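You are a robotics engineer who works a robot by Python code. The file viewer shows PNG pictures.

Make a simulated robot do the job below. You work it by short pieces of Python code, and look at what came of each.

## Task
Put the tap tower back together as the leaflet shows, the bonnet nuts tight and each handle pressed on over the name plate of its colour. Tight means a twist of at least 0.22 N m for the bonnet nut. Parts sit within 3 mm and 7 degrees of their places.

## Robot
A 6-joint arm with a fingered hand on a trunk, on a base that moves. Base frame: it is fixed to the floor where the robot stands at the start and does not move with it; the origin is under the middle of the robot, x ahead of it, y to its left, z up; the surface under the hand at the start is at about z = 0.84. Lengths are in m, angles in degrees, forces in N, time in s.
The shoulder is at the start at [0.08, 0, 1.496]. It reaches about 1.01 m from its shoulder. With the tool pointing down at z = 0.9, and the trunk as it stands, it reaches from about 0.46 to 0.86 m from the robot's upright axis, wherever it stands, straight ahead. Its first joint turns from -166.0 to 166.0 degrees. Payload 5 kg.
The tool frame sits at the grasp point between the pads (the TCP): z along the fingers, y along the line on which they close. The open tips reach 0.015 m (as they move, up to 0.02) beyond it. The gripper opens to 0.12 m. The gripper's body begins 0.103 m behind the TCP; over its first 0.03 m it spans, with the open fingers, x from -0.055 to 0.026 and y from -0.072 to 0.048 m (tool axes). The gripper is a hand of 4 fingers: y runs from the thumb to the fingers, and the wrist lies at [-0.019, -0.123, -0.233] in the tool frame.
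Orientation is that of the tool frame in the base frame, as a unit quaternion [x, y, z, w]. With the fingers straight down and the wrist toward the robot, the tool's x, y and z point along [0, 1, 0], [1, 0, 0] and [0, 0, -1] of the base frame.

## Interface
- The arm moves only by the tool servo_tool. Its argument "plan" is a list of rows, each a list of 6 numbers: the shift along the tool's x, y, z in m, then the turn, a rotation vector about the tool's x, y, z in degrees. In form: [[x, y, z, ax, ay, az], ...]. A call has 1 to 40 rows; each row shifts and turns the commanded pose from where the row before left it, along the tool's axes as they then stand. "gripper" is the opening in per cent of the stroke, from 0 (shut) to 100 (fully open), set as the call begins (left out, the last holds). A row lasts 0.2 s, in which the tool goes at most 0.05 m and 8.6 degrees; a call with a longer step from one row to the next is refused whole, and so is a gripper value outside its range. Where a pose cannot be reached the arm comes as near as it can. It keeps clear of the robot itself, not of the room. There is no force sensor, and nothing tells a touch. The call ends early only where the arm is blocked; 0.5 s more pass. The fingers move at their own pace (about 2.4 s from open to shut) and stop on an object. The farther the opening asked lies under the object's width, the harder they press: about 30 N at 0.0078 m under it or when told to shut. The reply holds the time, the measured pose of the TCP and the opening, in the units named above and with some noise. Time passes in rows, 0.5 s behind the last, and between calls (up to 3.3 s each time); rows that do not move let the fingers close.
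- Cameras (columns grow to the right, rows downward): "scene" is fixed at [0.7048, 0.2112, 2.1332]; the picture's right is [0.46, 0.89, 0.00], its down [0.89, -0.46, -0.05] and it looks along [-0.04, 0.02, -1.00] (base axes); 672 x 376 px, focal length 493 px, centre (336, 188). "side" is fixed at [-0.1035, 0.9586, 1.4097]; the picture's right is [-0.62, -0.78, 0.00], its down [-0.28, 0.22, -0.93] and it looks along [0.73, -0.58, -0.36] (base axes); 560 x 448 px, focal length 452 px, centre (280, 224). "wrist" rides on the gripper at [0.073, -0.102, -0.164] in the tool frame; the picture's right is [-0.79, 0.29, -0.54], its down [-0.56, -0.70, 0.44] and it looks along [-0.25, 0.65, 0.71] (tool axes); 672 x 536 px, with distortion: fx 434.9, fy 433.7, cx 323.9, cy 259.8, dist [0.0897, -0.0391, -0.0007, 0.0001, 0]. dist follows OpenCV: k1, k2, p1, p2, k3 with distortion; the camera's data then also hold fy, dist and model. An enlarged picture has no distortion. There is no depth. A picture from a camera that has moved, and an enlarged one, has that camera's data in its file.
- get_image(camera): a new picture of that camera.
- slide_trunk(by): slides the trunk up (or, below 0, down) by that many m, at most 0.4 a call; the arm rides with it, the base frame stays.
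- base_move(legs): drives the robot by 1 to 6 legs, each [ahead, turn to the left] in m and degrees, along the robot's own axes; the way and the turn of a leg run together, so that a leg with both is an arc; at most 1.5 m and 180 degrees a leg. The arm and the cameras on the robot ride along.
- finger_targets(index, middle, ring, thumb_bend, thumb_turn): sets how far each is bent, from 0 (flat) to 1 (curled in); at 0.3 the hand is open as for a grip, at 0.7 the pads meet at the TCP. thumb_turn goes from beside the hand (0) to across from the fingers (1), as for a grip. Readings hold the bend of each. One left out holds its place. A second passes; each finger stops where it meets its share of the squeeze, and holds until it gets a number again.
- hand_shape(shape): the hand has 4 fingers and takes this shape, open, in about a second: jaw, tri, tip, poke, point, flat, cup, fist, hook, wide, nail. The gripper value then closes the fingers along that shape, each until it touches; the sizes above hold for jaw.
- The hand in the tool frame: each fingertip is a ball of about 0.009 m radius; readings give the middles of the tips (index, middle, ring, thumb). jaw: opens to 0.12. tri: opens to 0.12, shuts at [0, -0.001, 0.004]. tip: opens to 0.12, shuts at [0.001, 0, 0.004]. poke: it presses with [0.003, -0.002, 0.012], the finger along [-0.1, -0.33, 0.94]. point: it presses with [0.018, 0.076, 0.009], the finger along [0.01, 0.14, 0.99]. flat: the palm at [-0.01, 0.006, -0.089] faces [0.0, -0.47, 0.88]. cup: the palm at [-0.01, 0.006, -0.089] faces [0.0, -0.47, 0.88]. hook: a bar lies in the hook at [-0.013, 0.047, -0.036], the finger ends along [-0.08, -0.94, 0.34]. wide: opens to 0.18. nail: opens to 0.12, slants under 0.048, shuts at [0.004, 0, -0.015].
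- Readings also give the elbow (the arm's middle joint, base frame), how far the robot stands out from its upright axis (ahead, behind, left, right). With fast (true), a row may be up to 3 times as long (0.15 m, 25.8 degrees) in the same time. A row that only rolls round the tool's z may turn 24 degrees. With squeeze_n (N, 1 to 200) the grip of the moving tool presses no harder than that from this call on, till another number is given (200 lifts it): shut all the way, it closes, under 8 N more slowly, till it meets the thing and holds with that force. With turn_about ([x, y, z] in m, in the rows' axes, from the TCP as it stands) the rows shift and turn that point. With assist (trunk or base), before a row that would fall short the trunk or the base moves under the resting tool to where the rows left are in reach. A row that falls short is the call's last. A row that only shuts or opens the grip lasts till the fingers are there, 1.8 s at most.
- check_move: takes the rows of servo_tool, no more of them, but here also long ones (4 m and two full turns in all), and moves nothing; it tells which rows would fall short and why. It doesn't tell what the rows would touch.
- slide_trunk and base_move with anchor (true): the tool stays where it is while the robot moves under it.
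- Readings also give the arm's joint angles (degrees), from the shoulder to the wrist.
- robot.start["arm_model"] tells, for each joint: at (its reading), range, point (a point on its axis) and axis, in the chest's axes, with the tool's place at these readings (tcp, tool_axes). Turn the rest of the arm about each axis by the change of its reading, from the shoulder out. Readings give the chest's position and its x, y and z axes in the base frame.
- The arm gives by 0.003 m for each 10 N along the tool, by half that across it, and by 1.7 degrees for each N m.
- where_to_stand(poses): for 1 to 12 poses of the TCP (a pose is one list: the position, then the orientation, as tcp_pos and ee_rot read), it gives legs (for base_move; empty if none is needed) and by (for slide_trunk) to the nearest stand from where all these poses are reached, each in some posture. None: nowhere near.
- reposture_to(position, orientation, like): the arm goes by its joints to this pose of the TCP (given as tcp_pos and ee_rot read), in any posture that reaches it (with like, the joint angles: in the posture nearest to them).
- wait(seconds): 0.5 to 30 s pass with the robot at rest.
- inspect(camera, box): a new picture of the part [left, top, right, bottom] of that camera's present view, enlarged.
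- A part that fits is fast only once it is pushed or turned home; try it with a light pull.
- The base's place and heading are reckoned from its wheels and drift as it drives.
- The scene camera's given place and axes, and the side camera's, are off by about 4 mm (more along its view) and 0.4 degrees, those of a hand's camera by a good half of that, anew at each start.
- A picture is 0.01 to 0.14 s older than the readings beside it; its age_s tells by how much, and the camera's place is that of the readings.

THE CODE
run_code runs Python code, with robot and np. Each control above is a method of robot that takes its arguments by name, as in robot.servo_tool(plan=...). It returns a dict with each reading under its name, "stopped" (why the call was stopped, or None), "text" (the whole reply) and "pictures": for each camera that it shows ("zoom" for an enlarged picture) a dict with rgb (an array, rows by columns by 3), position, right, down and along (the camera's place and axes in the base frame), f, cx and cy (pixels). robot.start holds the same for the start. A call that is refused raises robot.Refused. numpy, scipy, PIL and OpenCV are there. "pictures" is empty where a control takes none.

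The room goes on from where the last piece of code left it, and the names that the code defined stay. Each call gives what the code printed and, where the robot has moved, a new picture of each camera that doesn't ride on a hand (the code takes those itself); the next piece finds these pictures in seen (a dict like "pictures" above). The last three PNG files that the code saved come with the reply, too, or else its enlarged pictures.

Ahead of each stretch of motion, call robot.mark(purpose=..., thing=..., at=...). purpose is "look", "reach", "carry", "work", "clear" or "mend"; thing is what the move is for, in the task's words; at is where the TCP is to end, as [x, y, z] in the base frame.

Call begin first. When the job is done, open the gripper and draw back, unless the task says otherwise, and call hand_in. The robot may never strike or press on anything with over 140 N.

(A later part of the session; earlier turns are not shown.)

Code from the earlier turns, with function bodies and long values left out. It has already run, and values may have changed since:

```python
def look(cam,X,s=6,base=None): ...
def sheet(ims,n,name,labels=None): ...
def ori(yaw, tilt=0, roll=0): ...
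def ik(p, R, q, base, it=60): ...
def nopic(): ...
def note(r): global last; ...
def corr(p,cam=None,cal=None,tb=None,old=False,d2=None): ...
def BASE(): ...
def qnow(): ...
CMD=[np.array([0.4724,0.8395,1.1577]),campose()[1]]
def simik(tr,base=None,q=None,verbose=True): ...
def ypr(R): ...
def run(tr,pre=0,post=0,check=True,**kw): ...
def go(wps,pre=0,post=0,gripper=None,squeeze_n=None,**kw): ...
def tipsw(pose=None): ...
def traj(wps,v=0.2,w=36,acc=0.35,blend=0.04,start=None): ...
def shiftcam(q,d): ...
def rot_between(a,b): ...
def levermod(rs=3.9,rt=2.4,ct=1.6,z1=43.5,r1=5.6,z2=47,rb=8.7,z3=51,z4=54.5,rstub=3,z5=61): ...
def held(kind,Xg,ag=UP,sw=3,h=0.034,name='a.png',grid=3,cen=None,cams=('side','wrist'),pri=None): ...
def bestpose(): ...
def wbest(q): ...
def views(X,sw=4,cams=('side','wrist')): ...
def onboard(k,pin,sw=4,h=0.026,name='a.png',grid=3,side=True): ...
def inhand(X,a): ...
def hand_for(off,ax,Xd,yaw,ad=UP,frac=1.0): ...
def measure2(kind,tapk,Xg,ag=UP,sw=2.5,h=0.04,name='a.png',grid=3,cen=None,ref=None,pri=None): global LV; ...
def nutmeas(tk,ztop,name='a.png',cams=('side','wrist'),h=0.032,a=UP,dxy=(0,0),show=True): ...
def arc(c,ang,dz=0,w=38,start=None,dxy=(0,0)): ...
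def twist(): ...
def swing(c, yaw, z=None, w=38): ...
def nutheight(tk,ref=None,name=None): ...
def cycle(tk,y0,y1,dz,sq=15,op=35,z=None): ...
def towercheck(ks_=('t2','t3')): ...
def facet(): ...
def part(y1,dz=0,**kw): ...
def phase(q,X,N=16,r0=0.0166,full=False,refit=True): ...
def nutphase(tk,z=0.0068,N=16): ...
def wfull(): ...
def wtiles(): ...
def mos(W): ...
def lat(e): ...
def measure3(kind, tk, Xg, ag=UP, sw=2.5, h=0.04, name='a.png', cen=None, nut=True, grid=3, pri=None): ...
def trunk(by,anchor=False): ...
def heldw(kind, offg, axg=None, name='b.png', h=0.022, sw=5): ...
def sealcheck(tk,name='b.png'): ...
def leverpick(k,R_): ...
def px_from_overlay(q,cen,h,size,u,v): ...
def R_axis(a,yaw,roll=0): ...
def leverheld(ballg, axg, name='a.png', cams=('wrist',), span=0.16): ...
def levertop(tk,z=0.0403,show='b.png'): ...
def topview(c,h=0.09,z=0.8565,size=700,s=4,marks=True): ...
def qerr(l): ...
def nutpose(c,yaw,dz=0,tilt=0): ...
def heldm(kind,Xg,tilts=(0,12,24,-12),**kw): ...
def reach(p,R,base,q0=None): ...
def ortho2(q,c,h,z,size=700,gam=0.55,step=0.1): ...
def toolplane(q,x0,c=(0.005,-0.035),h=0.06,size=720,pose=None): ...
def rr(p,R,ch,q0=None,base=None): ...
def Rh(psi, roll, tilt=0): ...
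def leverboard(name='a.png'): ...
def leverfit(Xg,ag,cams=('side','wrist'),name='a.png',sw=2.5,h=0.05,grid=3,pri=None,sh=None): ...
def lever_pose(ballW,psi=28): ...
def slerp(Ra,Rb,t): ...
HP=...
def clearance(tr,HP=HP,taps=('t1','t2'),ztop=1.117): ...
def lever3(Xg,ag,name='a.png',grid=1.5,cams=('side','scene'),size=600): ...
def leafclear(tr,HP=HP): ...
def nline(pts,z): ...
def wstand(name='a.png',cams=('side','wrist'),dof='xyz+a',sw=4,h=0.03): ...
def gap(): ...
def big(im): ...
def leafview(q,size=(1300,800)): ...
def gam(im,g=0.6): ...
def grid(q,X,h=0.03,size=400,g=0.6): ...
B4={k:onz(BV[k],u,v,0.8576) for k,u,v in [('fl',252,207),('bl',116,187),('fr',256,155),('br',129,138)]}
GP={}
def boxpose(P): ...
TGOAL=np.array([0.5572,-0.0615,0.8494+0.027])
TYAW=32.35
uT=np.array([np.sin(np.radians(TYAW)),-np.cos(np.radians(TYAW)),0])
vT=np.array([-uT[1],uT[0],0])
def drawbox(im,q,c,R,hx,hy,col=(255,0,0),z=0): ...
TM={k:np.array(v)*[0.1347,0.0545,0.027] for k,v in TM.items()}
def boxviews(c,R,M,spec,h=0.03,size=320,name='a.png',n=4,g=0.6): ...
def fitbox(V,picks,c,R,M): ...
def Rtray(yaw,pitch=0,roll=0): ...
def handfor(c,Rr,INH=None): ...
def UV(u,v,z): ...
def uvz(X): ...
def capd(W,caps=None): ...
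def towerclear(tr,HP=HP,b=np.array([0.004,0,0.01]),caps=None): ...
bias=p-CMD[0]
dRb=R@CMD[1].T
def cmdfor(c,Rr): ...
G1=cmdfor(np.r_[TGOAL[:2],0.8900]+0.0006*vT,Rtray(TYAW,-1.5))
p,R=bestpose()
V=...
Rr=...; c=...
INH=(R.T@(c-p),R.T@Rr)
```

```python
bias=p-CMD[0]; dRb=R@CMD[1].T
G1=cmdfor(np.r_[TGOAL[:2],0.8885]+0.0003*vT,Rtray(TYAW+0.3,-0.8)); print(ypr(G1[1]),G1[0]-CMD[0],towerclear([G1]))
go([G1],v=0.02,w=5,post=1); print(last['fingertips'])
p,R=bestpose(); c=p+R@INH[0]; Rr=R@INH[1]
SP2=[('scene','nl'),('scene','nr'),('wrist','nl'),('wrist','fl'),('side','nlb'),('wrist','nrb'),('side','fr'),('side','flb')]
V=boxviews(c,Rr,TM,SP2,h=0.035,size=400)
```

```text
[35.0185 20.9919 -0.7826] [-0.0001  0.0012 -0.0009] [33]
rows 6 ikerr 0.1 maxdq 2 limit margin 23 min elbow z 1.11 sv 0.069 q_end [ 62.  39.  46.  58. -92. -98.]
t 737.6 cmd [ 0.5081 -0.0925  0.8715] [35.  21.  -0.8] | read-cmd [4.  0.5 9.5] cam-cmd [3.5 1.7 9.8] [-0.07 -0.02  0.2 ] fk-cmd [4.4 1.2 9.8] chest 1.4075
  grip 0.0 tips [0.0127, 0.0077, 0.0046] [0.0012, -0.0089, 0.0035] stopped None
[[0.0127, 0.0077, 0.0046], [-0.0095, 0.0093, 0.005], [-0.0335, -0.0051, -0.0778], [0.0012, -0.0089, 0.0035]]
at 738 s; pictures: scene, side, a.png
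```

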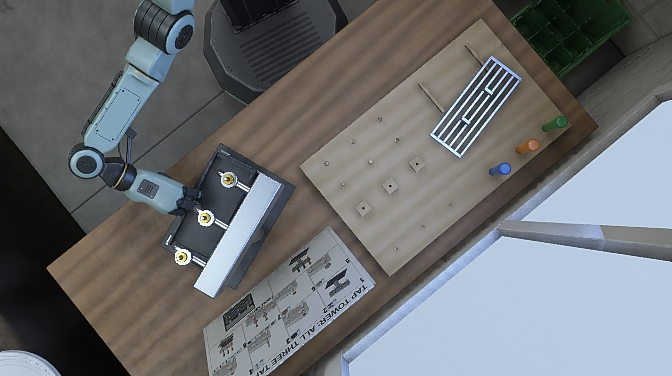

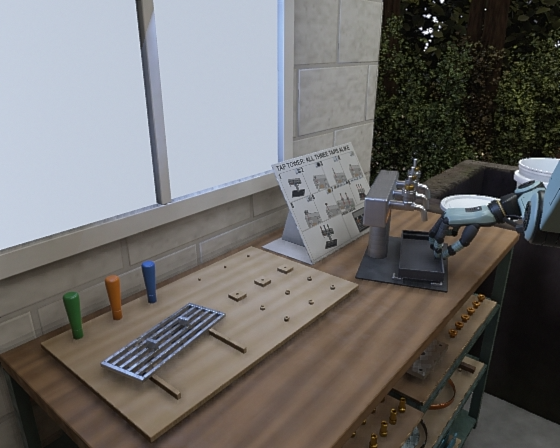

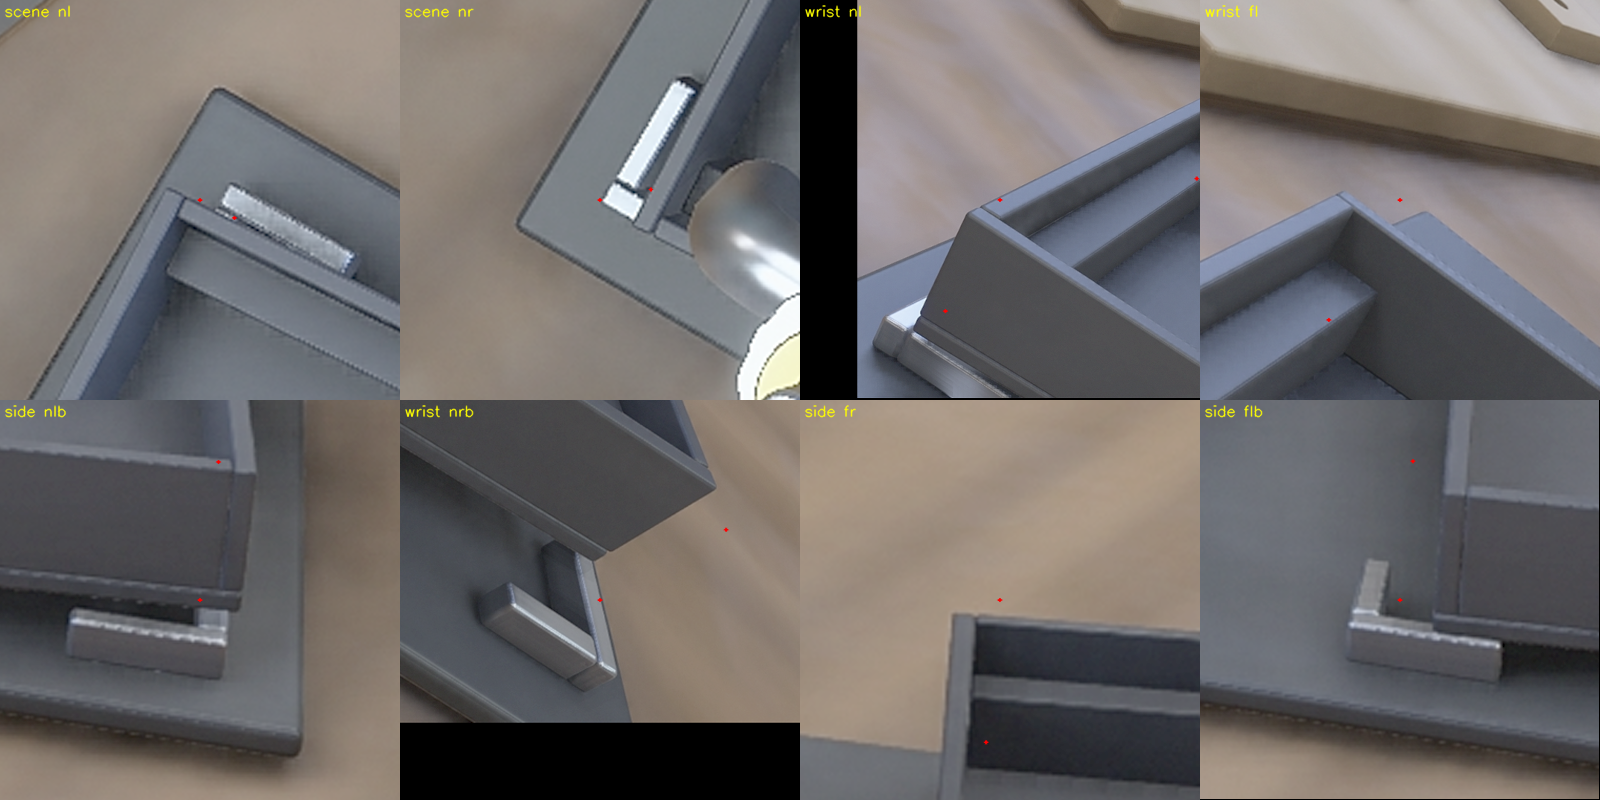

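```python
c,Rr=fitbox(V,[('scene nl','nl',169,188),('scene nr','nr',234,223),('wrist nl','nl',171,211),('wrist nl','nlb',114,330),('wrist fl','fl',142,191),('side nlb','nlb',239,211),('side nlb','nl',256,73),('wrist nrb','nrb',195,161),('wrist nrb','nr',317,87),('side fr','fr',153,215),('side flb','flb',233,230),('side flb','fl',244,93)],c,Rr,TM)
print({k:uvz(c+Rr@TM[k]).round(4) for k in TM if k.endswith('b')})
for t in tipsw((p,R)): print((Rr.T@(t-c)).round(4))
INH=(R.T@(c-p),R.T@Rr)
NE=R.T@(c+Rr@np.array([0,-0.0545,-0.027])-p); print('near edge mid in hand',NE,uvz(p+R@NE))
bias=p-CMD[0]; Rp=ori(32.5,21,-0.7)
def necmd(u,v,z): return UV(u,v,z)-Rp@NE-bias,Rp
tr=traj([necmd(0,-0.0435,0.862),necmd(0,-0.0435,0.853)],v=0.02,w=6,blend=0.002); simik(tr); print(towerclear(tr)); nopic()
```

```text
res [1.  0.8 0.7 1.  1.4 0.1 0.1 0.3 0.3 0.6 0.7 0.5]
c [ 0.5552 -0.0572  0.8883] yaw 35.88 pitch(far up) -1.3 roll(right up) 0.39
{'nlb': array([-0.1356, -0.0626,  0.8616]), 'nrb': array([ 0.1333, -0.046 ,  0.8634]), 'frb': array([0.1266, 0.0627, 0.8609]), 'flb': array([-0.1423,  0.0461,  0.8591])}
[-0.0102 -0.0457 -0.0097]
[ 0.0121 -0.0445 -0.0093]
[ 0.0348 -0.0896  0.062 ]
[ 0.0011 -0.0617 -0.0149]
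near edge mid in hand [ 0.0025 -0.0068  0.0174] [-0.0011 -0.0543  0.8625]
rows 7 ikerr 0.1 maxdq 2 limit margin 23 min elbow z 1.11 sv 0.070 q_end [ 61.  37.  47.  58. -89. -97.]
[32, 31, 28, 27, 26, 27, 28]
at 738 s; pictures: n.png
```

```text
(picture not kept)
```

```python
run(tr,post=1); print(last['fingertips'],last['chest axes'][0][2])
p,R=bestpose(); print('near edge',uvz(p+R@NE),p-CMD[0]-bias)
Rr=Rtray(TYAW,3); c=p+R@NE-Rr@np.array([0,-0.0545,-0.027])
V=boxviews(c,Rr,TM,SP2,h=0.035,size=400)
```

```text
rows 7 ikerr 0.1 maxdq 2 limit margin 23 min elbow z 1.11 sv 0.070 q_end [ 61.  37.  47.  58. -89. -97.]
t 739.4 cmd [ 0.5178 -0.0878  0.862 ] [32.5 21.  -0.7] | read-cmd [ 5.  -3.1 12. ] cam-cmd [ 5.4 -2.2 10.6] [ 0.26 -0.13  0.06] fk-cmd [ 5.5 -1.3 11.9] chest 1.4075
  grip 0.0 tips [0.0123, 0.0065, 0.0039] [-0.0021, -0.0091, 0.0029] stopped None
[[0.0123, 0.0065, 0.0039], [-0.0112, 0.0092, 0.0039], [-0.0335, -0.0051, -0.0778], [-0.0021, -0.0091, 0.0029]] -0.0002
near edge [ 0.0034 -0.0441  0.8548] [ 0.0013 -0.0033  0.0018]
at 739 s; pictures: scene, side, a.png
```

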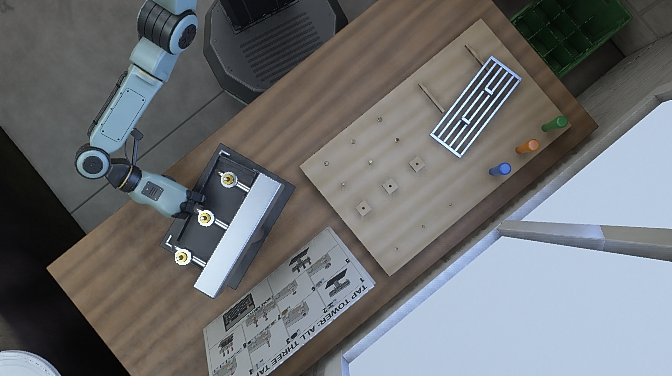

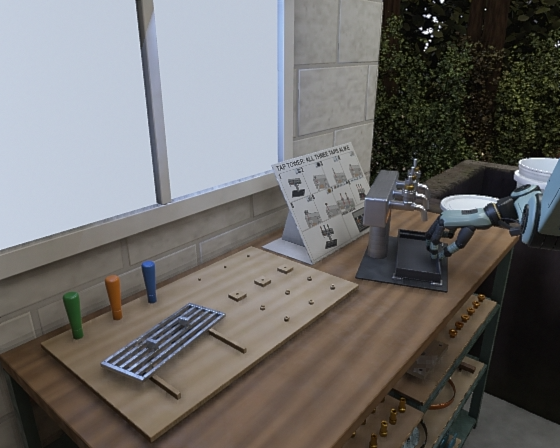

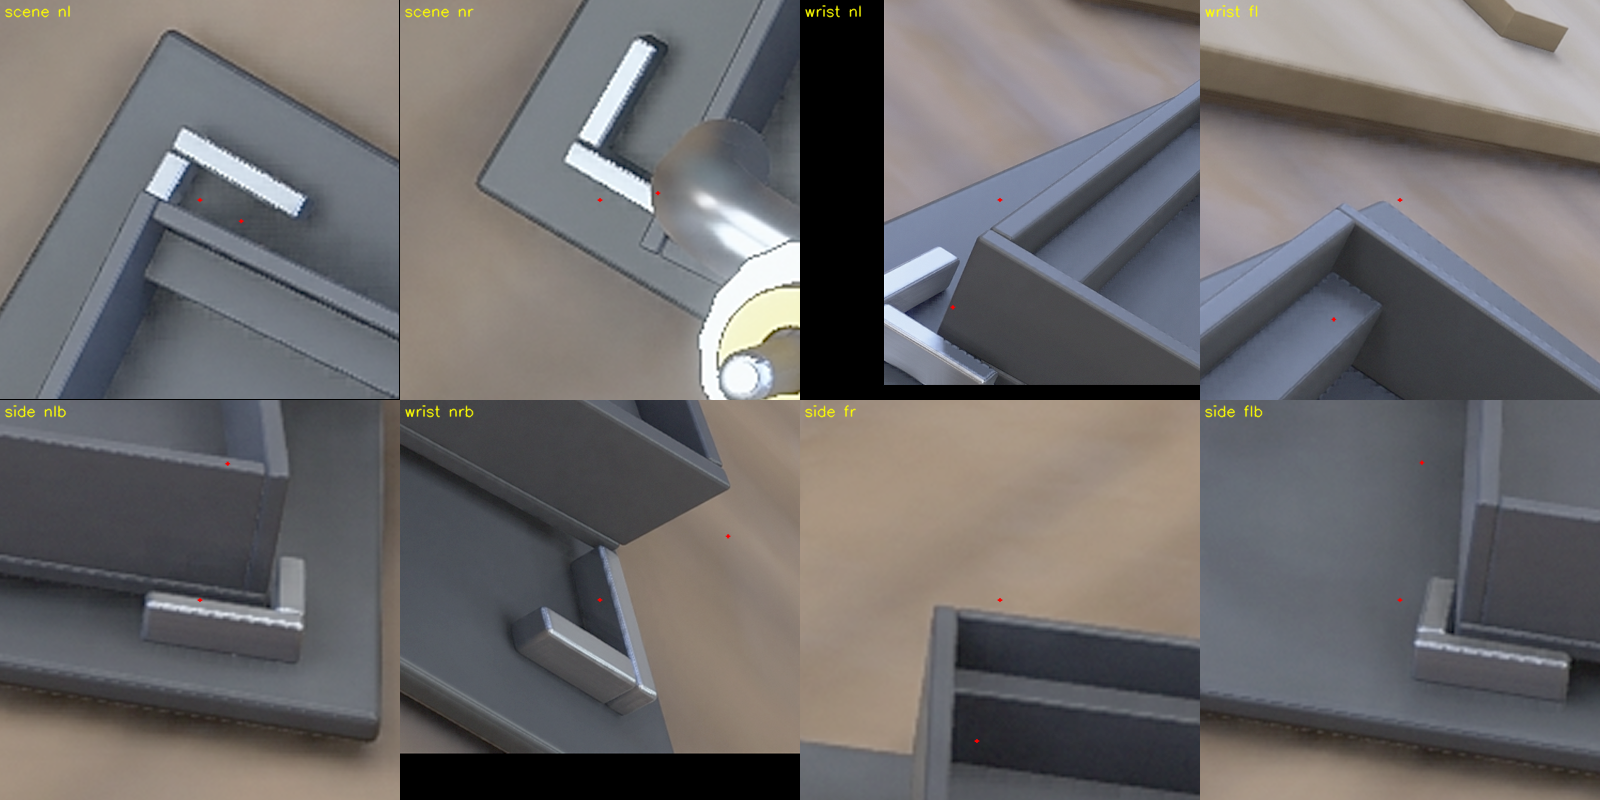

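```python
c,Rr=fitbox(V,[('scene nl','nl',146,191),('scene nr','nr',239,245),('wrist nl','nl',180,236),('wrist fl','fl',142,204),('side nlb','nl',288,76),('wrist nrb','nr',331,87),('side fr','fr',135,205),('side flb','fl',276,104)],c,Rr,TM)
print({k:uvz(c+Rr@TM[k]).round(4) for k in TM if k.endswith('b')})
for t in tipsw((p,R)): print((Rr.T@(t-c)).round(4),uvz(t).round(4))
q2=corr(look('side',c,s=4)); q=wbest(look('wrist',c,s=1.0)); sheet([gam(q['rgb']),gam(q2['rgb'])],2,'b.png')
```

```text
res [0.3 0.3 0.2 0.7 0.5 0.8 0.4 0.3]
c [ 0.5661 -0.0584  0.8838] yaw 36.66 pitch(far up) 2.04 roll(right up) 0.81
{'nlb': array([-0.1277, -0.0543,  0.8529]), 'nrb': array([ 0.1409, -0.034 ,  0.8567]), 'frb': array([0.1327, 0.0746, 0.8606]), 'flb': array([-0.1359,  0.0543,  0.8568])}
[-0.0123 -0.0453 -0.0099] [-0.0065 -0.0365  0.8721]
[ 0.0113 -0.0445 -0.009 ] [ 0.017  -0.034   0.8733]
[ 0.0306 -0.0864  0.0634] [ 0.0385 -0.077   0.9445]
[ 0.0009 -0.0614 -0.014 ] [ 0.0079 -0.0514  0.8675]
at 739 s; pictures: b.png
```

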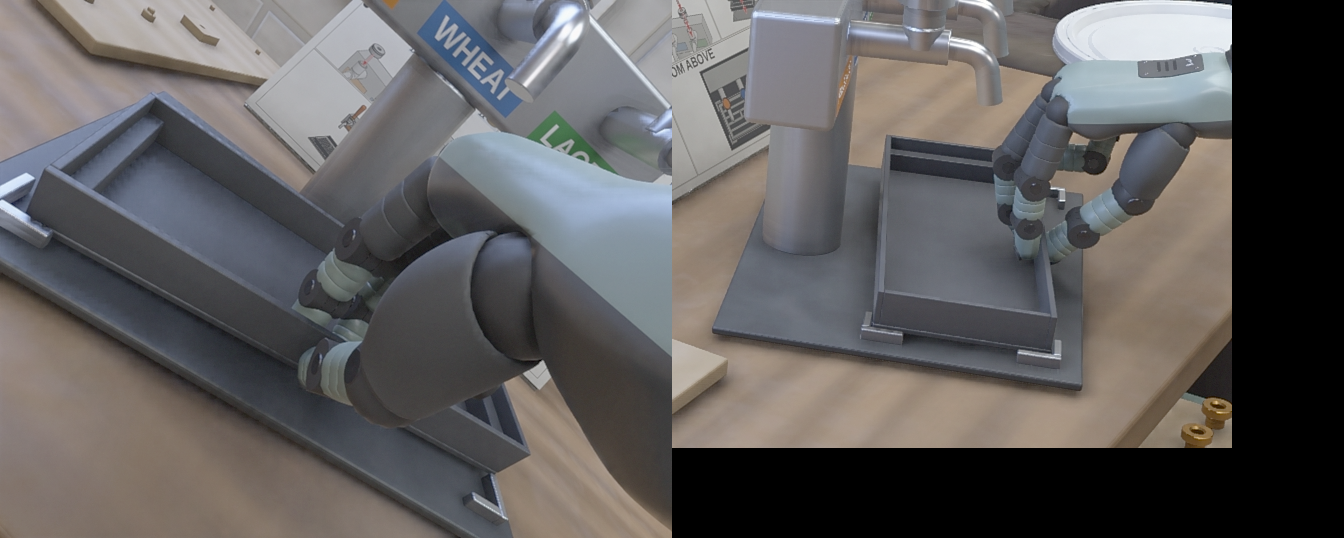

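```python
NE=R.T@(c+Rr@np.array([0,-0.0545,-0.027])-p); ne0=uvz(p+R@NE); print(ne0)
def nemove(du,dv,dz,yaw):
    R2=ori(yaw,21,-0.7); return CMD[0]+CMD[1]@NE+du*uT+dv*vT+[0,0,dz]-R2@NE,R2
go([nemove(-0.0075,-0.003,0,30.5)],v=0.012,w=4,post=1); print(last['fingertips'],last['chest axes'][0][2])
p,R=bestpose(); print('near edge',uvz(p+R@NE),p-CMD[0]-bias)
Rr=Rtray(TYAW+1,2); c=p+R@NE-Rr@np.array([0,-0.0545,-0.027])
V=boxviews(c,Rr,TM,SP2,h=0.035,size=400)
```

```text
[ 0.0066 -0.0441  0.8548]
rows 6 ikerr 0.0 maxdq 1 limit margin 26 min elbow z 1.09 sv 0.073 q_end [ 62.  34.  53.  58. -89. -94.]
t 741.1 cmd [ 0.5113 -0.083   0.862 ] [30.5 21.  -0.7] | read-cmd [ 9.7 -5.2  9.6] cam-cmd [ 9.  -4.7 10.2] [-0.17 -0.24 -0.27] fk-cmd [ 9.3 -6.6 11.5] chest 1.4074
  grip 0.0 tips [0.0118, 0.0066, 0.0034] [-0.0036, -0.0084, 0.0019] stopped None
[[0.0118, 0.0066, 0.0034], [-0.0099, 0.0089, 0.0054], [-0.0335, -0.0051, -0.0778], [-0.0036, -0.0084, 0.0019]] -0.0015
near edge [ 0.0044 -0.0457  0.8539] [ 0.0053 -0.0068  0.0008]
at 741 s; pictures: scene, side, a.png
```

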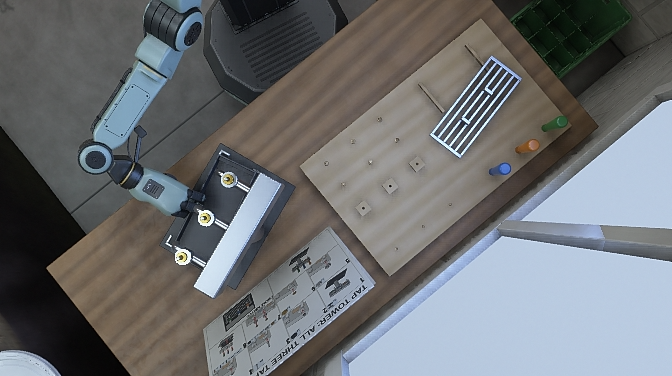

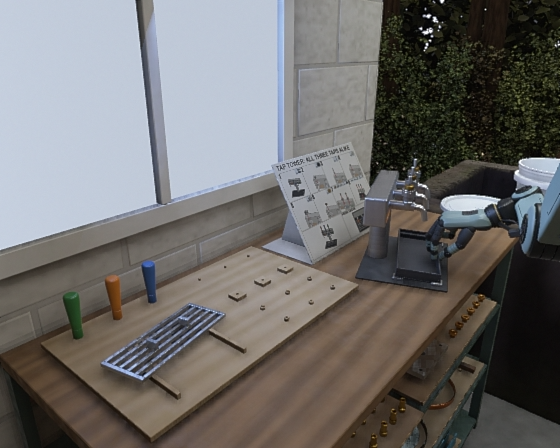

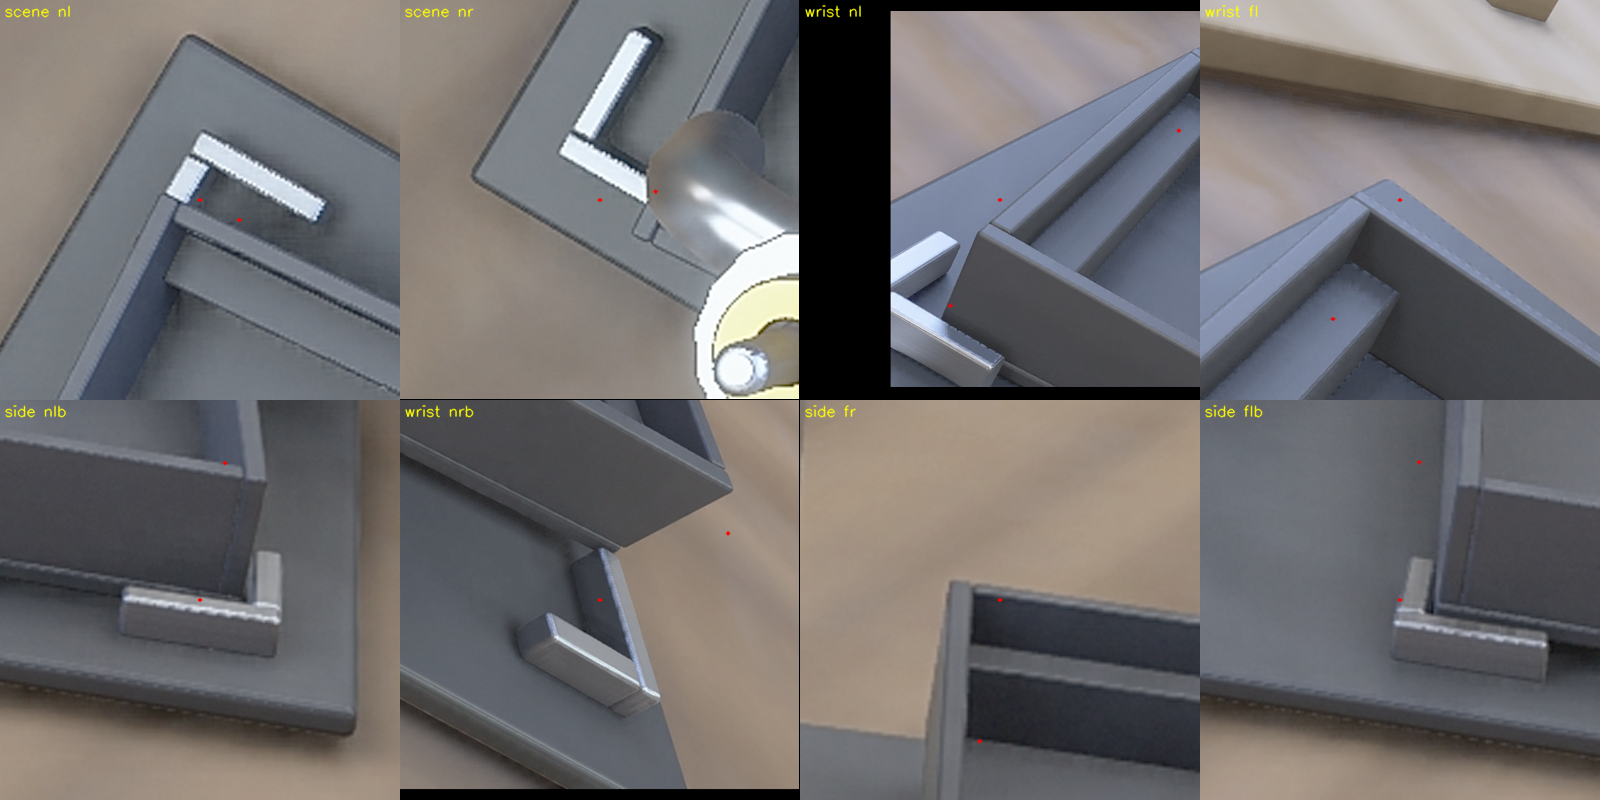

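```python
c,Rr=fitbox(V,[('scene nl','nl',166,194),('scene nr','nr',232,235),('wrist nl','nl',181,229),('wrist fl','fl',159,195),('side nlb','nl',265,82),('wrist nrb','nr',333,90),('side fr','fr',150,180),('side flb','fl',257,85)],c,Rr,TM)
print({k:uvz(c+Rr@TM[k]).round(4) for k in TM if k.endswith('b')})
for t in tipsw((p,R)): print((Rr.T@(t-c)).round(4),uvz(t).round(4))
print(last['chest position'],last['chest axes'],last['robot x, y, heading'],ypr(R)); nopic()
```

```text
res [0.2 0.5 0.7 0.3 0.5 1.1 0.3 0.1]
c [ 0.5655 -0.0585  0.8836] yaw 36.58 pitch(far up) 2.97 roll(right up) 1.22
{'nlb': array([-0.1278, -0.0542,  0.8509]), 'nrb': array([ 0.1408, -0.0343,  0.8567]), 'frb': array([0.1327, 0.0742, 0.8623]), 'flb': array([-0.1359,  0.0544,  0.8566])}
[-0.0137 -0.0458 -0.0094] [-0.0081 -0.0376  0.8715]
[ 0.0082 -0.0455 -0.0105] [ 0.0137 -0.0356  0.8709]
[ 0.027  -0.087   0.0643] [ 0.0342 -0.0795  0.9439]
[-0.0001 -0.0622 -0.0126] [ 0.0068 -0.0527  0.8678]
[-0.021, 0.3202, 1.4074] [[0.9999, 0.0109, -0.0015], [-0.0109, 0.9999, 0.0019], [0.0015, -0.0019, 1.0]] [-0.0226, 0.3203, 0.7] [30.3714 21.0914 -1.0843]
at 741 s; pictures: n.png
```

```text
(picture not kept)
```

```python
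NE=R.T@(c+Rr@np.array([0,-0.0545,-0.027])-p)
def necmd(u,v,z,yaw=31.5,roll=-0.7):
    Rp=ori(yaw,21,roll); return UV(u,v,z)-Rp@NE-bias,Rp
print(uvz(CMD[0]+bias+CMD[1]@NE))
robot.mark(purpose='mend',thing='drip tray',at=(necmd(0,-0.055,0.858)[0]+bias).round(4).tolist())
go([necmd(0.003,-0.0455,0.8580,31),necmd(0.002,-0.052,0.8580),necmd(0.0,-0.0555,0.8575)],v=0.012,w=4,blend=0.002,post=1); print(last['fingertips'],last['chest axes'][0][2])
p,R=bestpose(); print('near edge',uvz(p+R@NE),p-CMD[0]-bias)
Rr=Rtray(TYAW,0); c=p+R@NE-Rr@np.array([0,-0.0545,-0.027])
V=boxviews(c,Rr,TM,SP2,h=0.035,size=400)
```

```text
[-0.0022 -0.0451  0.853 ]
rows 8 ikerr 0.0 maxdq 1 limit margin 24 min elbow z 1.09 sv 0.082 q_end [ 62.  35.  53.  58. -91. -94.]
t 742.9 cmd [ 0.5037 -0.0905  0.8665] [31.5 21.  -0.7] | read-cmd [5.  0.5 9.4] cam-cmd [5.3 1.7 9. ] [0.   0.05 0.02] fk-cmd [ 5.2 -0.6 10.3] chest 1.4072
  grip 0.0 tips [0.0117, 0.0081, 0.0055] [-0.0022, -0.008, 0.002] stopped None
[[0.0117, 0.0081, 0.0055], [-0.0099, 0.0089, 0.0054], [-0.0335, -0.0051, -0.0778], [-0.0022, -0.008, 0.002]] -0.0004
near edge [ 0.0013 -0.0549  0.8574] [ 0.0012 -0.0008 -0.0001]
at 743 s; pictures: scene, side, a.png
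```

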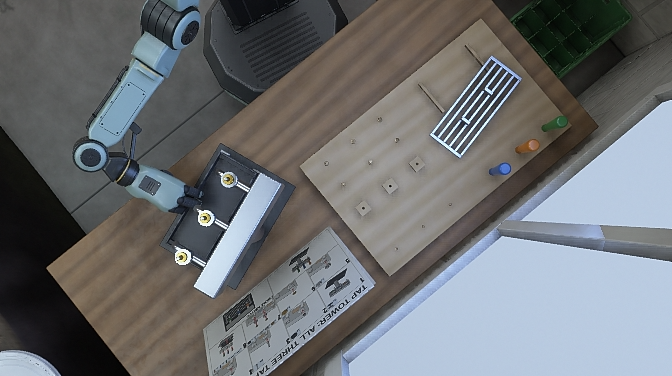

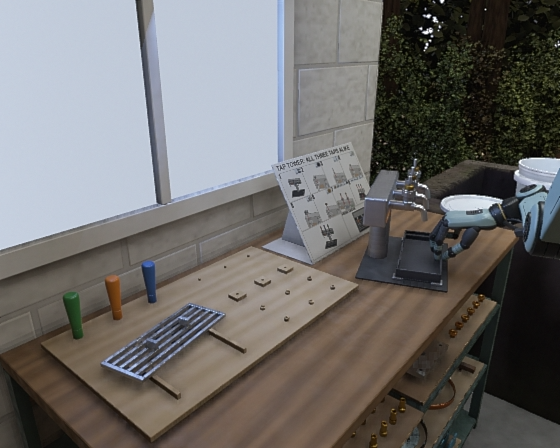

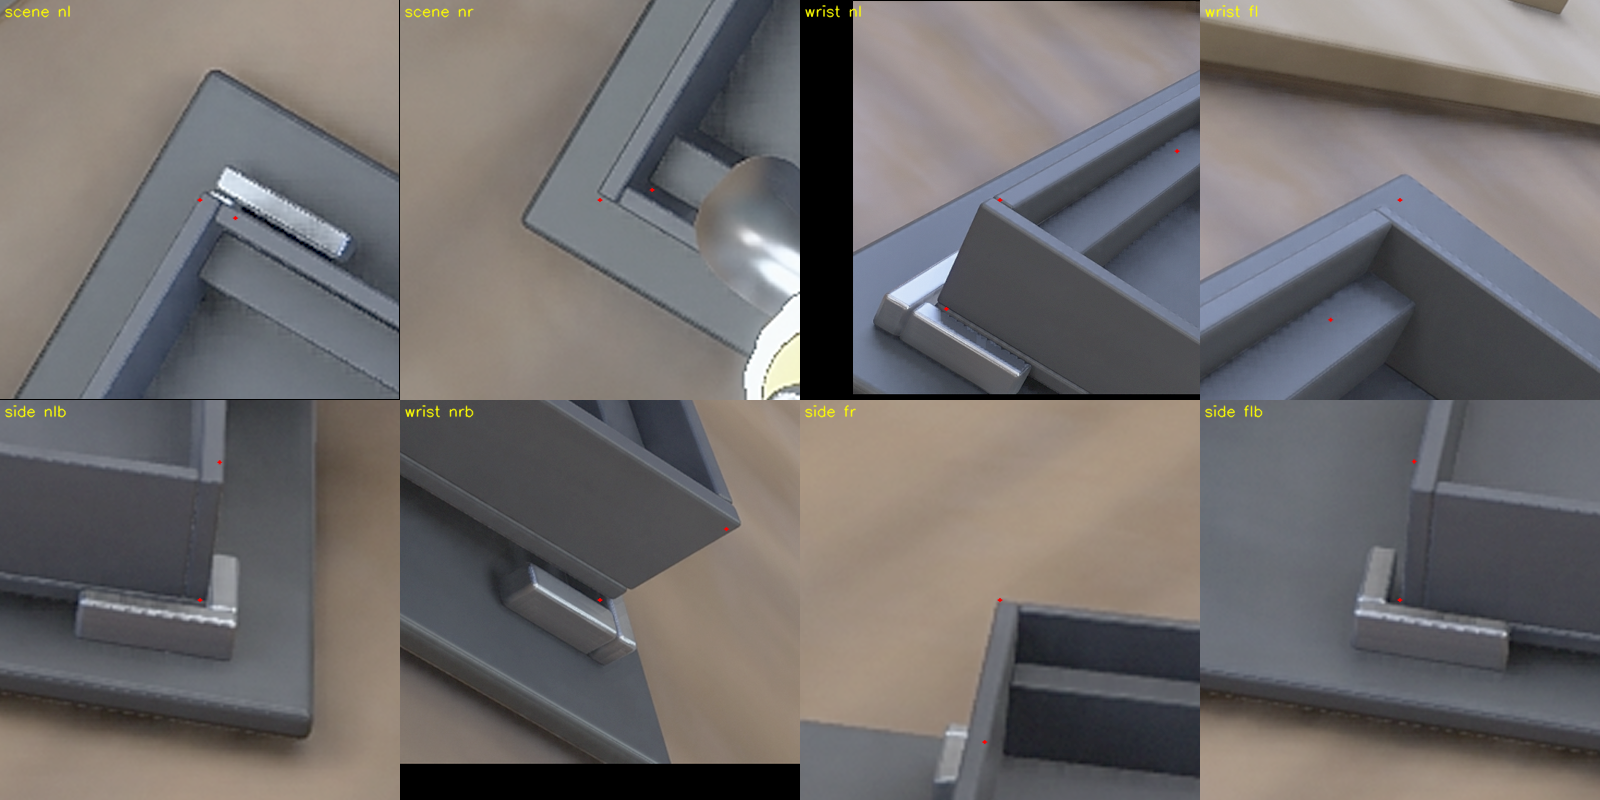

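```python
c,Rr=fitbox(V,[('scene nl','nl',206,190),('scene nr','nr',198,190),('wrist nl','nl',183,204),('wrist fl','fl',181,207),('side nlb','nl',220,82),('wrist nrb','nr',341,124),('wrist nrb','nrb',220,196),('side fr','fr',198,202),('side flb','fl',212,90)],c,Rr,TM)
print({k:uvz(c+Rr@TM[k]).round(4) for k in TM if k.endswith('b')})
for t in tipsw((p,R)): print((Rr.T@(t-c)).round(4),uvz(t).round(4))
nopic()
```

```text
res [0.2 0.2 0.2 1.3 0.6 1.1 1.4 1.1 0.3]
c [ 0.5561 -0.0614  0.8839] yaw 32.33 pitch(far up) -1.17 roll(right up) 1.19
{'nlb': array([-0.1348, -0.0559,  0.8552]), 'nrb': array([ 0.1345, -0.056 ,  0.8608]), 'frb': array([0.1346, 0.053 , 0.8586]), 'flb': array([-0.1347,  0.0531,  0.853 ])}
[-0.0127 -0.0453 -0.0108] [-0.0132 -0.0464  0.8738]
[ 0.0089 -0.045  -0.0106] [ 0.0084 -0.0461  0.8744]
[ 0.0324 -0.0897  0.0609] [ 0.0304 -0.0893  0.9473]
[ 0.0008 -0.0618 -0.0137] [ 0.0004 -0.0629  0.8715]
at 743 s; pictures: n.png
```

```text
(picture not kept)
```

```python
NE=R.T@(c+Rr@np.array([0,-0.0545,-0.027])-p); bias=p-CMD[0]
robot.mark(purpose='carry',thing='drip tray',at=(necmd(0,-0.0545,0.850)[0]+bias).round(4).tolist())
go([necmd(0.0,-0.0545,0.8500,31.5,0.2)],v=0.012,w=4,post=1); print(last['fingertips'],last['chest axes'][0][2])
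p,R=bestpose(); print('near edge',uvz(p+R@NE),p-CMD[0]-bias)
Rr=Rtray(TYAW,0); c=TGOAL.copy()
V=boxviews(c,Rr,TM,SP2,h=0.035,size=400)
```

```text
rows 5 ikerr 0.0 maxdq 2 limit margin 24 min elbow z 1.10 sv 0.074 q_end [ 62.  36.  48.  58. -90. -96.]
t 744.2 cmd [ 0.5051 -0.0901  0.8585] [31.5 21.   0.2] | read-cmd [ 3.8 -0.1 11.5] cam-cmd [ 3.9  0.8 10.6] [-0.03  0.27  0.38] fk-cmd [ 4.3  0.1 10.9] chest 1.4073
  grip 0.0 tips [0.012, 0.009, 0.0051] [-0.0022, -0.008, 0.002] stopped None
[[0.012, 0.009, 0.0051], [-0.0099, 0.0089, 0.0054], [-0.0335, -0.0051, -0.0778], [-0.0022, -0.008, 0.002]] 0.0
near edge [-0.0005 -0.0556  0.8513] [-0.0012 -0.0002  0.0013]
at 744 s; pictures: scene, side, a.png
```

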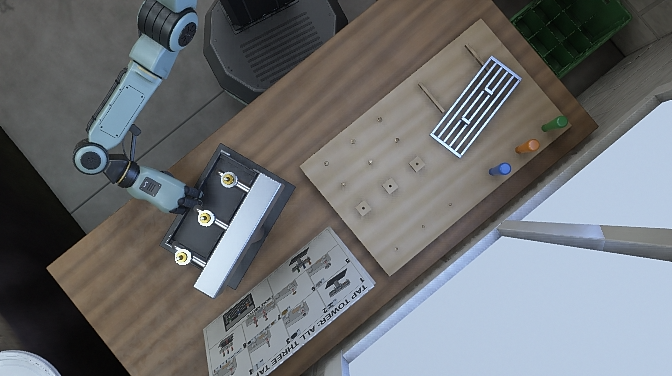

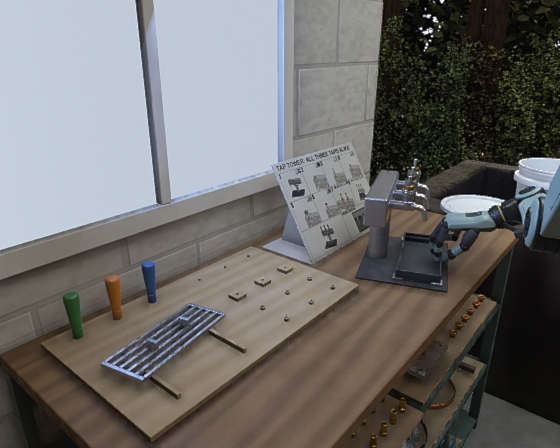

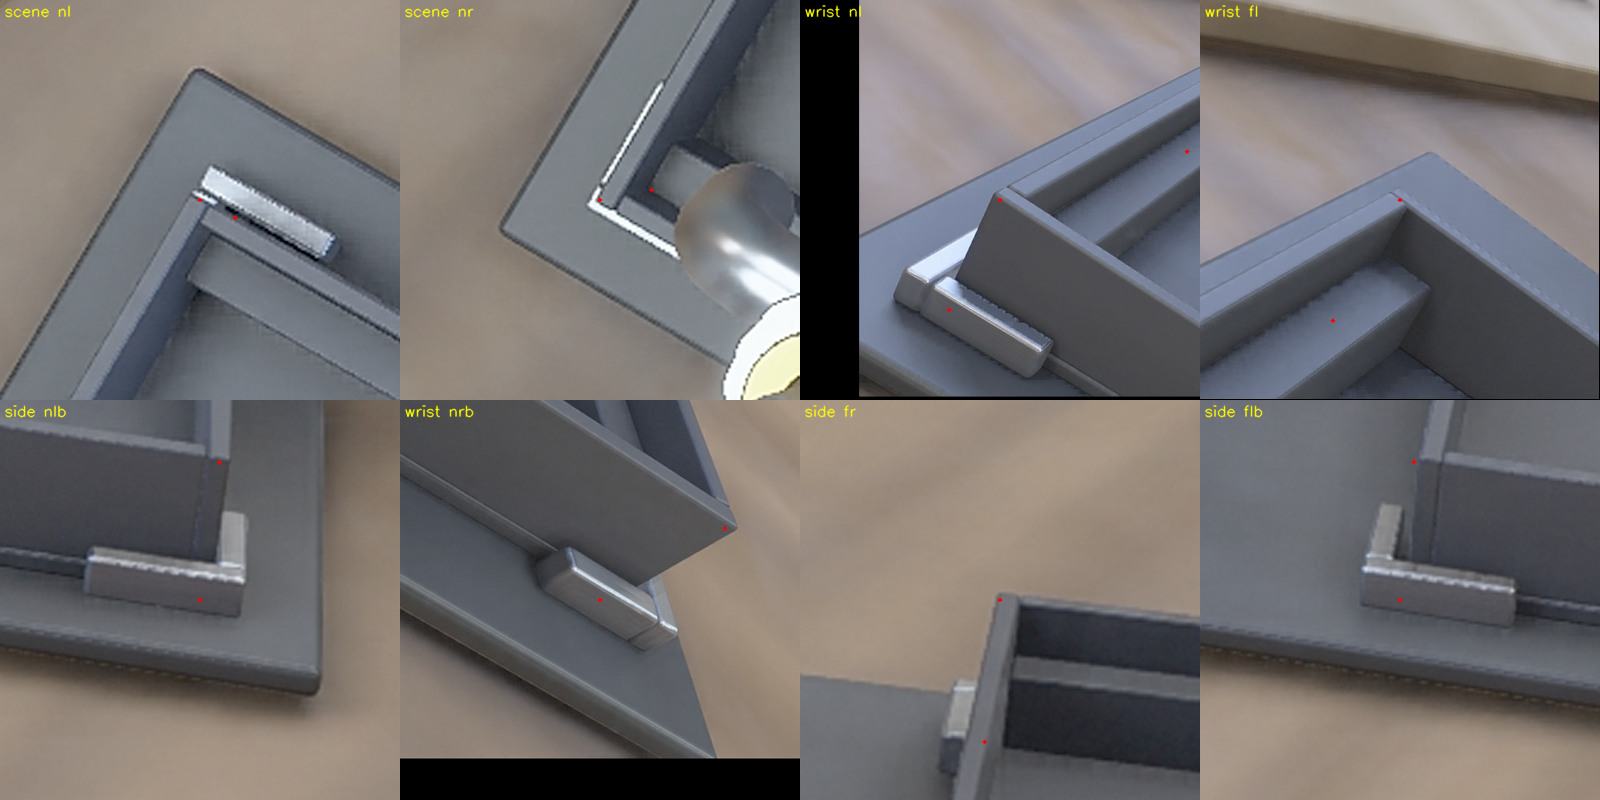

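```python
Gc,GR=boxpose({'nl':GP['g1'],'nr':GP['g4'],'fr':GP['g3'],'fl':GP['g2']})
gyaw=np.degrees(np.arctan2(GR[1,0],GR[0,0])); gt=np.degrees(np.arcsin(GR[2,0])); print(Gc,gyaw,gt,np.degrees(np.arcsin(GR[2,1])))
for k in GP:
    if k.startswith('t'): print(k,(GR.T@(GP[k]-Gc)).round(4))
RHO=40
RG=ori(gyaw,gt,RHO); print(RG.round(3))
PING=np.array([0.0,0,0.004])
Xg=Gc+GR@np.array([0,0,0.0085]); bG=np.array([0.003,0.001,0.010])
PG=Xg-RG@PING-bG
for ch in (1.33,1.408,1.5):
    print(ch,rr(PG,RG,ch,np.radians([-40,45,60,40,-60,0])),rr(UV(0,0,0.88),ori(TYAW-90,0,RHO),ch,np.radians([45,45,60,40,-60,0])))
wps=[(CMD[0]+[0,0,0.03]-0.004*vT,CMD[1]),(UV(-0.03,-0.12,0.93),ori(22,15,0)),(np.array([0.45,0.25,0.97]),ori(-22,6,18)),(PG+[-0.02,-0.04,0.075],ori(gyaw+5,gt,RHO-3)),(PG+[0,0,0.05],RG)]
tr=traj(wps,v=0.22,w=40,blend=[0.012,0.06,0.1,0.03,0]); simik(tr); print(towerclear(tr)); print([round(float((p+HP@R.T)[:,2].min()),3) for p,R in tr]); nopic()
```

```text
[0.6382 0.6602 0.8711] -65.29668104301173 -3.009106357258276 0.099198421401084
ta near-left [-0.0512 -0.0121  0.0156]
ta far-left [-0.0516  0.0111  0.016 ]
ta near-right [-0.0439 -0.012   0.0165]
tb near-left [ 0.0435 -0.012   0.0156]
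tb far-left [0.0436 0.0112 0.0158]
tb near-right [ 0.0512 -0.0122  0.0168]
[[ 0.71   0.417  0.567]
 [ 0.289 -0.907  0.305]
 [ 0.642 -0.052 -0.765]]
1.33 ([-44, 23, 86, -45, -86, 118], 0.143, 0.97) ([52, 15, 98, 28, -69, 21], 0.132, 0.95)
1.408 ([-44, 22, 75, -46, -77, 127], 0.125, 1.04) ([52, 13, 87, 32, -58, 14], 0.113, 1.02)
1.5 ([-44, 24, 56, -51, -66, 140], 0.091, 1.14) ([52, 14, 71, 39, -45, 2], 0.086, 1.11)
rows 24 ikerr 0.1 maxdq 15 limit margin 9 min elbow z 1.00 sv 0.078 q_end [-44.  22.  83. -45. -83. 121.]
[36, 34, 46, 56, 29, 7, 5, 5, 23, 54, 79, 96, 111, 131, 155, 181, 208, 238, 271, 307, 345, 376, 394, 402]
[0.852, 0.873, 0.896, 0.92, 0.927, 0.932, 0.937, 0.943, 0.948, 0.954, 0.958, 0.961, 0.961, 0.959, 0.955, 0.951, 0.947, 0.943, 0.94, 0.936, 0.932, 0.92, 0.909, 0.905]
at 744 s; pictures: n.png
```

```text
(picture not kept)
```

```python
camp=np.array([0.073,-0.102,-0.164])
HP2=np.vstack([HP,[camp+0.018*np.array([a,b,c_]) for a in (-1,1) for b in (-1,1) for c_ in (-1,1)],[camp+(np.array([0.02,-0.12,-0.225])-camp)*t+0.012*np.array([1,0,0]) for t in (0.3,0.6,0.9)]])
wps=[(CMD[0]+[0,0,0.03]-0.004*vT,CMD[1]),(UV(-0.04,-0.125,0.925),ori(27,17,0)),(UV(-0.22,-0.11,0.95),ori(8,10,6)),(np.array([0.50,0.45,0.97]),ori(-40,2,27)),(PG+[0,0,0.05],RG)]
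tr=traj(wps,v=0.22,w=40,blend=[0.012,0.05,0.1,0.1,0]); simik(tr); print(towerclear(tr,HP2)); print([round(float((p+HP@R.T)[:,2].min()),3) for p,R in tr])
q=qnow()
for p_,R_ in tr[::2]:
    q,e,ps,s=ik(p_,R_,q,BASE()); print(p_.round(3),np.degrees(q).round(),round(s,3))
print(towerclear([(UV(0,0,z)-[0.004,0,0.01],ori(TYAW-90,0,r)) for z in (0.885,0.91) for r in (35,40,45,50)],HP2)); nopic()
```

```text
rows 25 ikerr 0.1 maxdq 16 limit margin 6 min elbow z 1.00 sv 0.078 q_end [-44.  22.  83. -45. -83. 121.]
[36, 34, 47, 70, 61, 61, 68, 73, 77, 85, 101, 118, 126, 138, 156, 180, 204, 229, 255, 283, 315, 348, 376, 394, 402]
[0.852, 0.873, 0.892, 0.911, 0.922, 0.929, 0.935, 0.941, 0.945, 0.948, 0.95, 0.952, 0.954, 0.957, 0.959, 0.959, 0.957, 0.953, 0.946, 0.938, 0.928, 0.919, 0.911, 0.907, 0.905]
[ 0.504 -0.091  0.867] [ 62.  36.  50.  58. -91. -95.] 0.078
[ 0.469 -0.093  0.905] [ 65.  31.  66.  57. -97. -86.] 0.108
[ 0.408 -0.052  0.932] [  68.   20.   91.   55. -104.  -72.] 0.152
[0.373 0.024 0.943] [  68.    8.  112.   52. -105.  -58.] 0.174
[0.368 0.108 0.952] [  62.   -4.  127.   46. -101.  -43.] 0.155
[0.395 0.188 0.956] [ 48. -13. 136.  37. -90. -25.] 0.122
[0.427 0.267 0.96 ] [ 27. -18. 140.  21. -79.   1.] 0.096
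[0.458 0.346 0.965] [  2. -17. 140.  -1. -75.  32.] 0.092
[0.492 0.424 0.966] [-18. -10. 134. -20. -81.  59.] 0.11
[0.532 0.498 0.958] [-30.  -2. 123. -31. -84.  79.] 0.133
[0.576 0.569 0.943] [-38.   8. 108. -39. -85.  98.] 0.149
[0.617 0.633 0.928] [-42.  18.  91. -44. -84. 114.] 0.146
[0.633 0.658 0.923] [-44.  22.  83. -45. -83. 121.] 0.138
[15, 24, 36, 48, 26, 31, 36, 42]
at 744 s; pictures: n.png
```

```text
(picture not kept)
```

```python
RHO=42; RG=ori(gyaw,gt,RHO); PG=Xg-RG@PING-bG
wps=[(CMD[0]+[0,0,0.03]-0.004*vT,CMD[1]),(UV(-0.04,-0.12,0.925),ori(27,17,0)),(UV(-0.23,-0.075,0.95),ori(10,8,6)),(np.array([0.56,0.43,0.97]),ori(-38,2,27)),(PG+[0,0,0.05],RG)]
tr=traj(wps,v=0.22,w=40,blend=[0.012,0.05,0.1,0.1,0]); simik(tr); cl=towerclear(tr,HP2); print(cl); assert min(cl)>25
robot.mark(purpose='clear',thing='drip tray',at=(wps[0][0]+bias).round(4).tolist())
run([],post=1,gripper=17); print(last['fingertips'])
robot.mark(purpose='reach',thing='grille',at=Xg.round(4).tolist())
run(tr); note(robot.hand_shape(shape='tip')); print(last['fingertips'])
p,R=bestpose(); print(p-CMD[0],ypr(R))
V=boxviews(TGOAL,Rtray(TYAW),TM,[('scene','nl'),('scene','nr'),('scene','fl'),('side','nl'),('side','nr'),('side','fr'),('side','fl'),('side','nlb')],h=0.035,size=400)
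q=wbest(look('wrist',Xg,s=1.3)); im=gam(q['rgb'],0.7).copy(); drawbox(im,q,Gc,GR,0.1297,0.049)
for s_ in (-1,1): drawbox(im,q,Gc+GR@np.array([s_*0.0475,0,0.016]),GR,0.00375,0.0116,(0,255,0))
q2=corr(look('side',Xg+[0,0,0.04],s=2.5)); sheet([im,gam(q2['rgb'])],2,'b.png')
```

```text
rows 24 ikerr 0.1 maxdq 14 limit margin 11 min elbow z 1.00 sv 0.078 q_end [-44.  21.  83. -46. -82. 123.]
[36, 34, 47, 63, 47, 43, 47, 44, 56, 75, 83, 85, 90, 107, 129, 151, 179, 212, 250, 291, 334, 369, 392, 401]
t 745.9 cmd [ 0.5051 -0.0901  0.8585] [31.5 21.   0.2] | read-cmd [ 5.6  1.  12.4] cam-cmd [ 4.8  0.4 13.2] [-0.1   0.02  0.34] fk-cmd [ 5.4 -1.3 12.8] chest 1.4071
  grip 0.0241 tips [0.0114, 0.0189, 0.005] [0.0005, -0.0199, 0.0019] stopped None
[[0.0114, 0.0189, 0.005], [-0.0116, 0.0203, 0.0051], [-0.0327, -0.0073, -0.066], [0.0005, -0.0199, 0.0019]]
rows 24 ikerr 0.1 maxdq 14 limit margin 11 min elbow z 1.00 sv 0.078 q_end [-44.  21.  83. -46. -82. 123.]
t 751.4 cmd [0.633  0.6575 0.9226] [-65.3  -3.   42. ] | read-cmd [2.2 1.2 9.8] cam-cmd [ 4.1 -0.2  9.5] [-0.05 -0.05 -0.07] fk-cmd [ 3.8  0.2 10.4] chest 1.407
  grip 0.0203 tips [0.0114, 0.0189, 0.005] [-0.0004, -0.0208, 0.0037] stopped None
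[[0.0012, 0.0689, 0.0031], [-0.0119, -0.0049, -0.0538], [-0.0331, -0.0081, -0.0653], [-0.0003, -0.0691, 0.0026]]
[0.0029 0.0002 0.0092] [-65.2947  -3.02    41.9679]
at 752 s; pictures: scene, side, a.png, b.png
```

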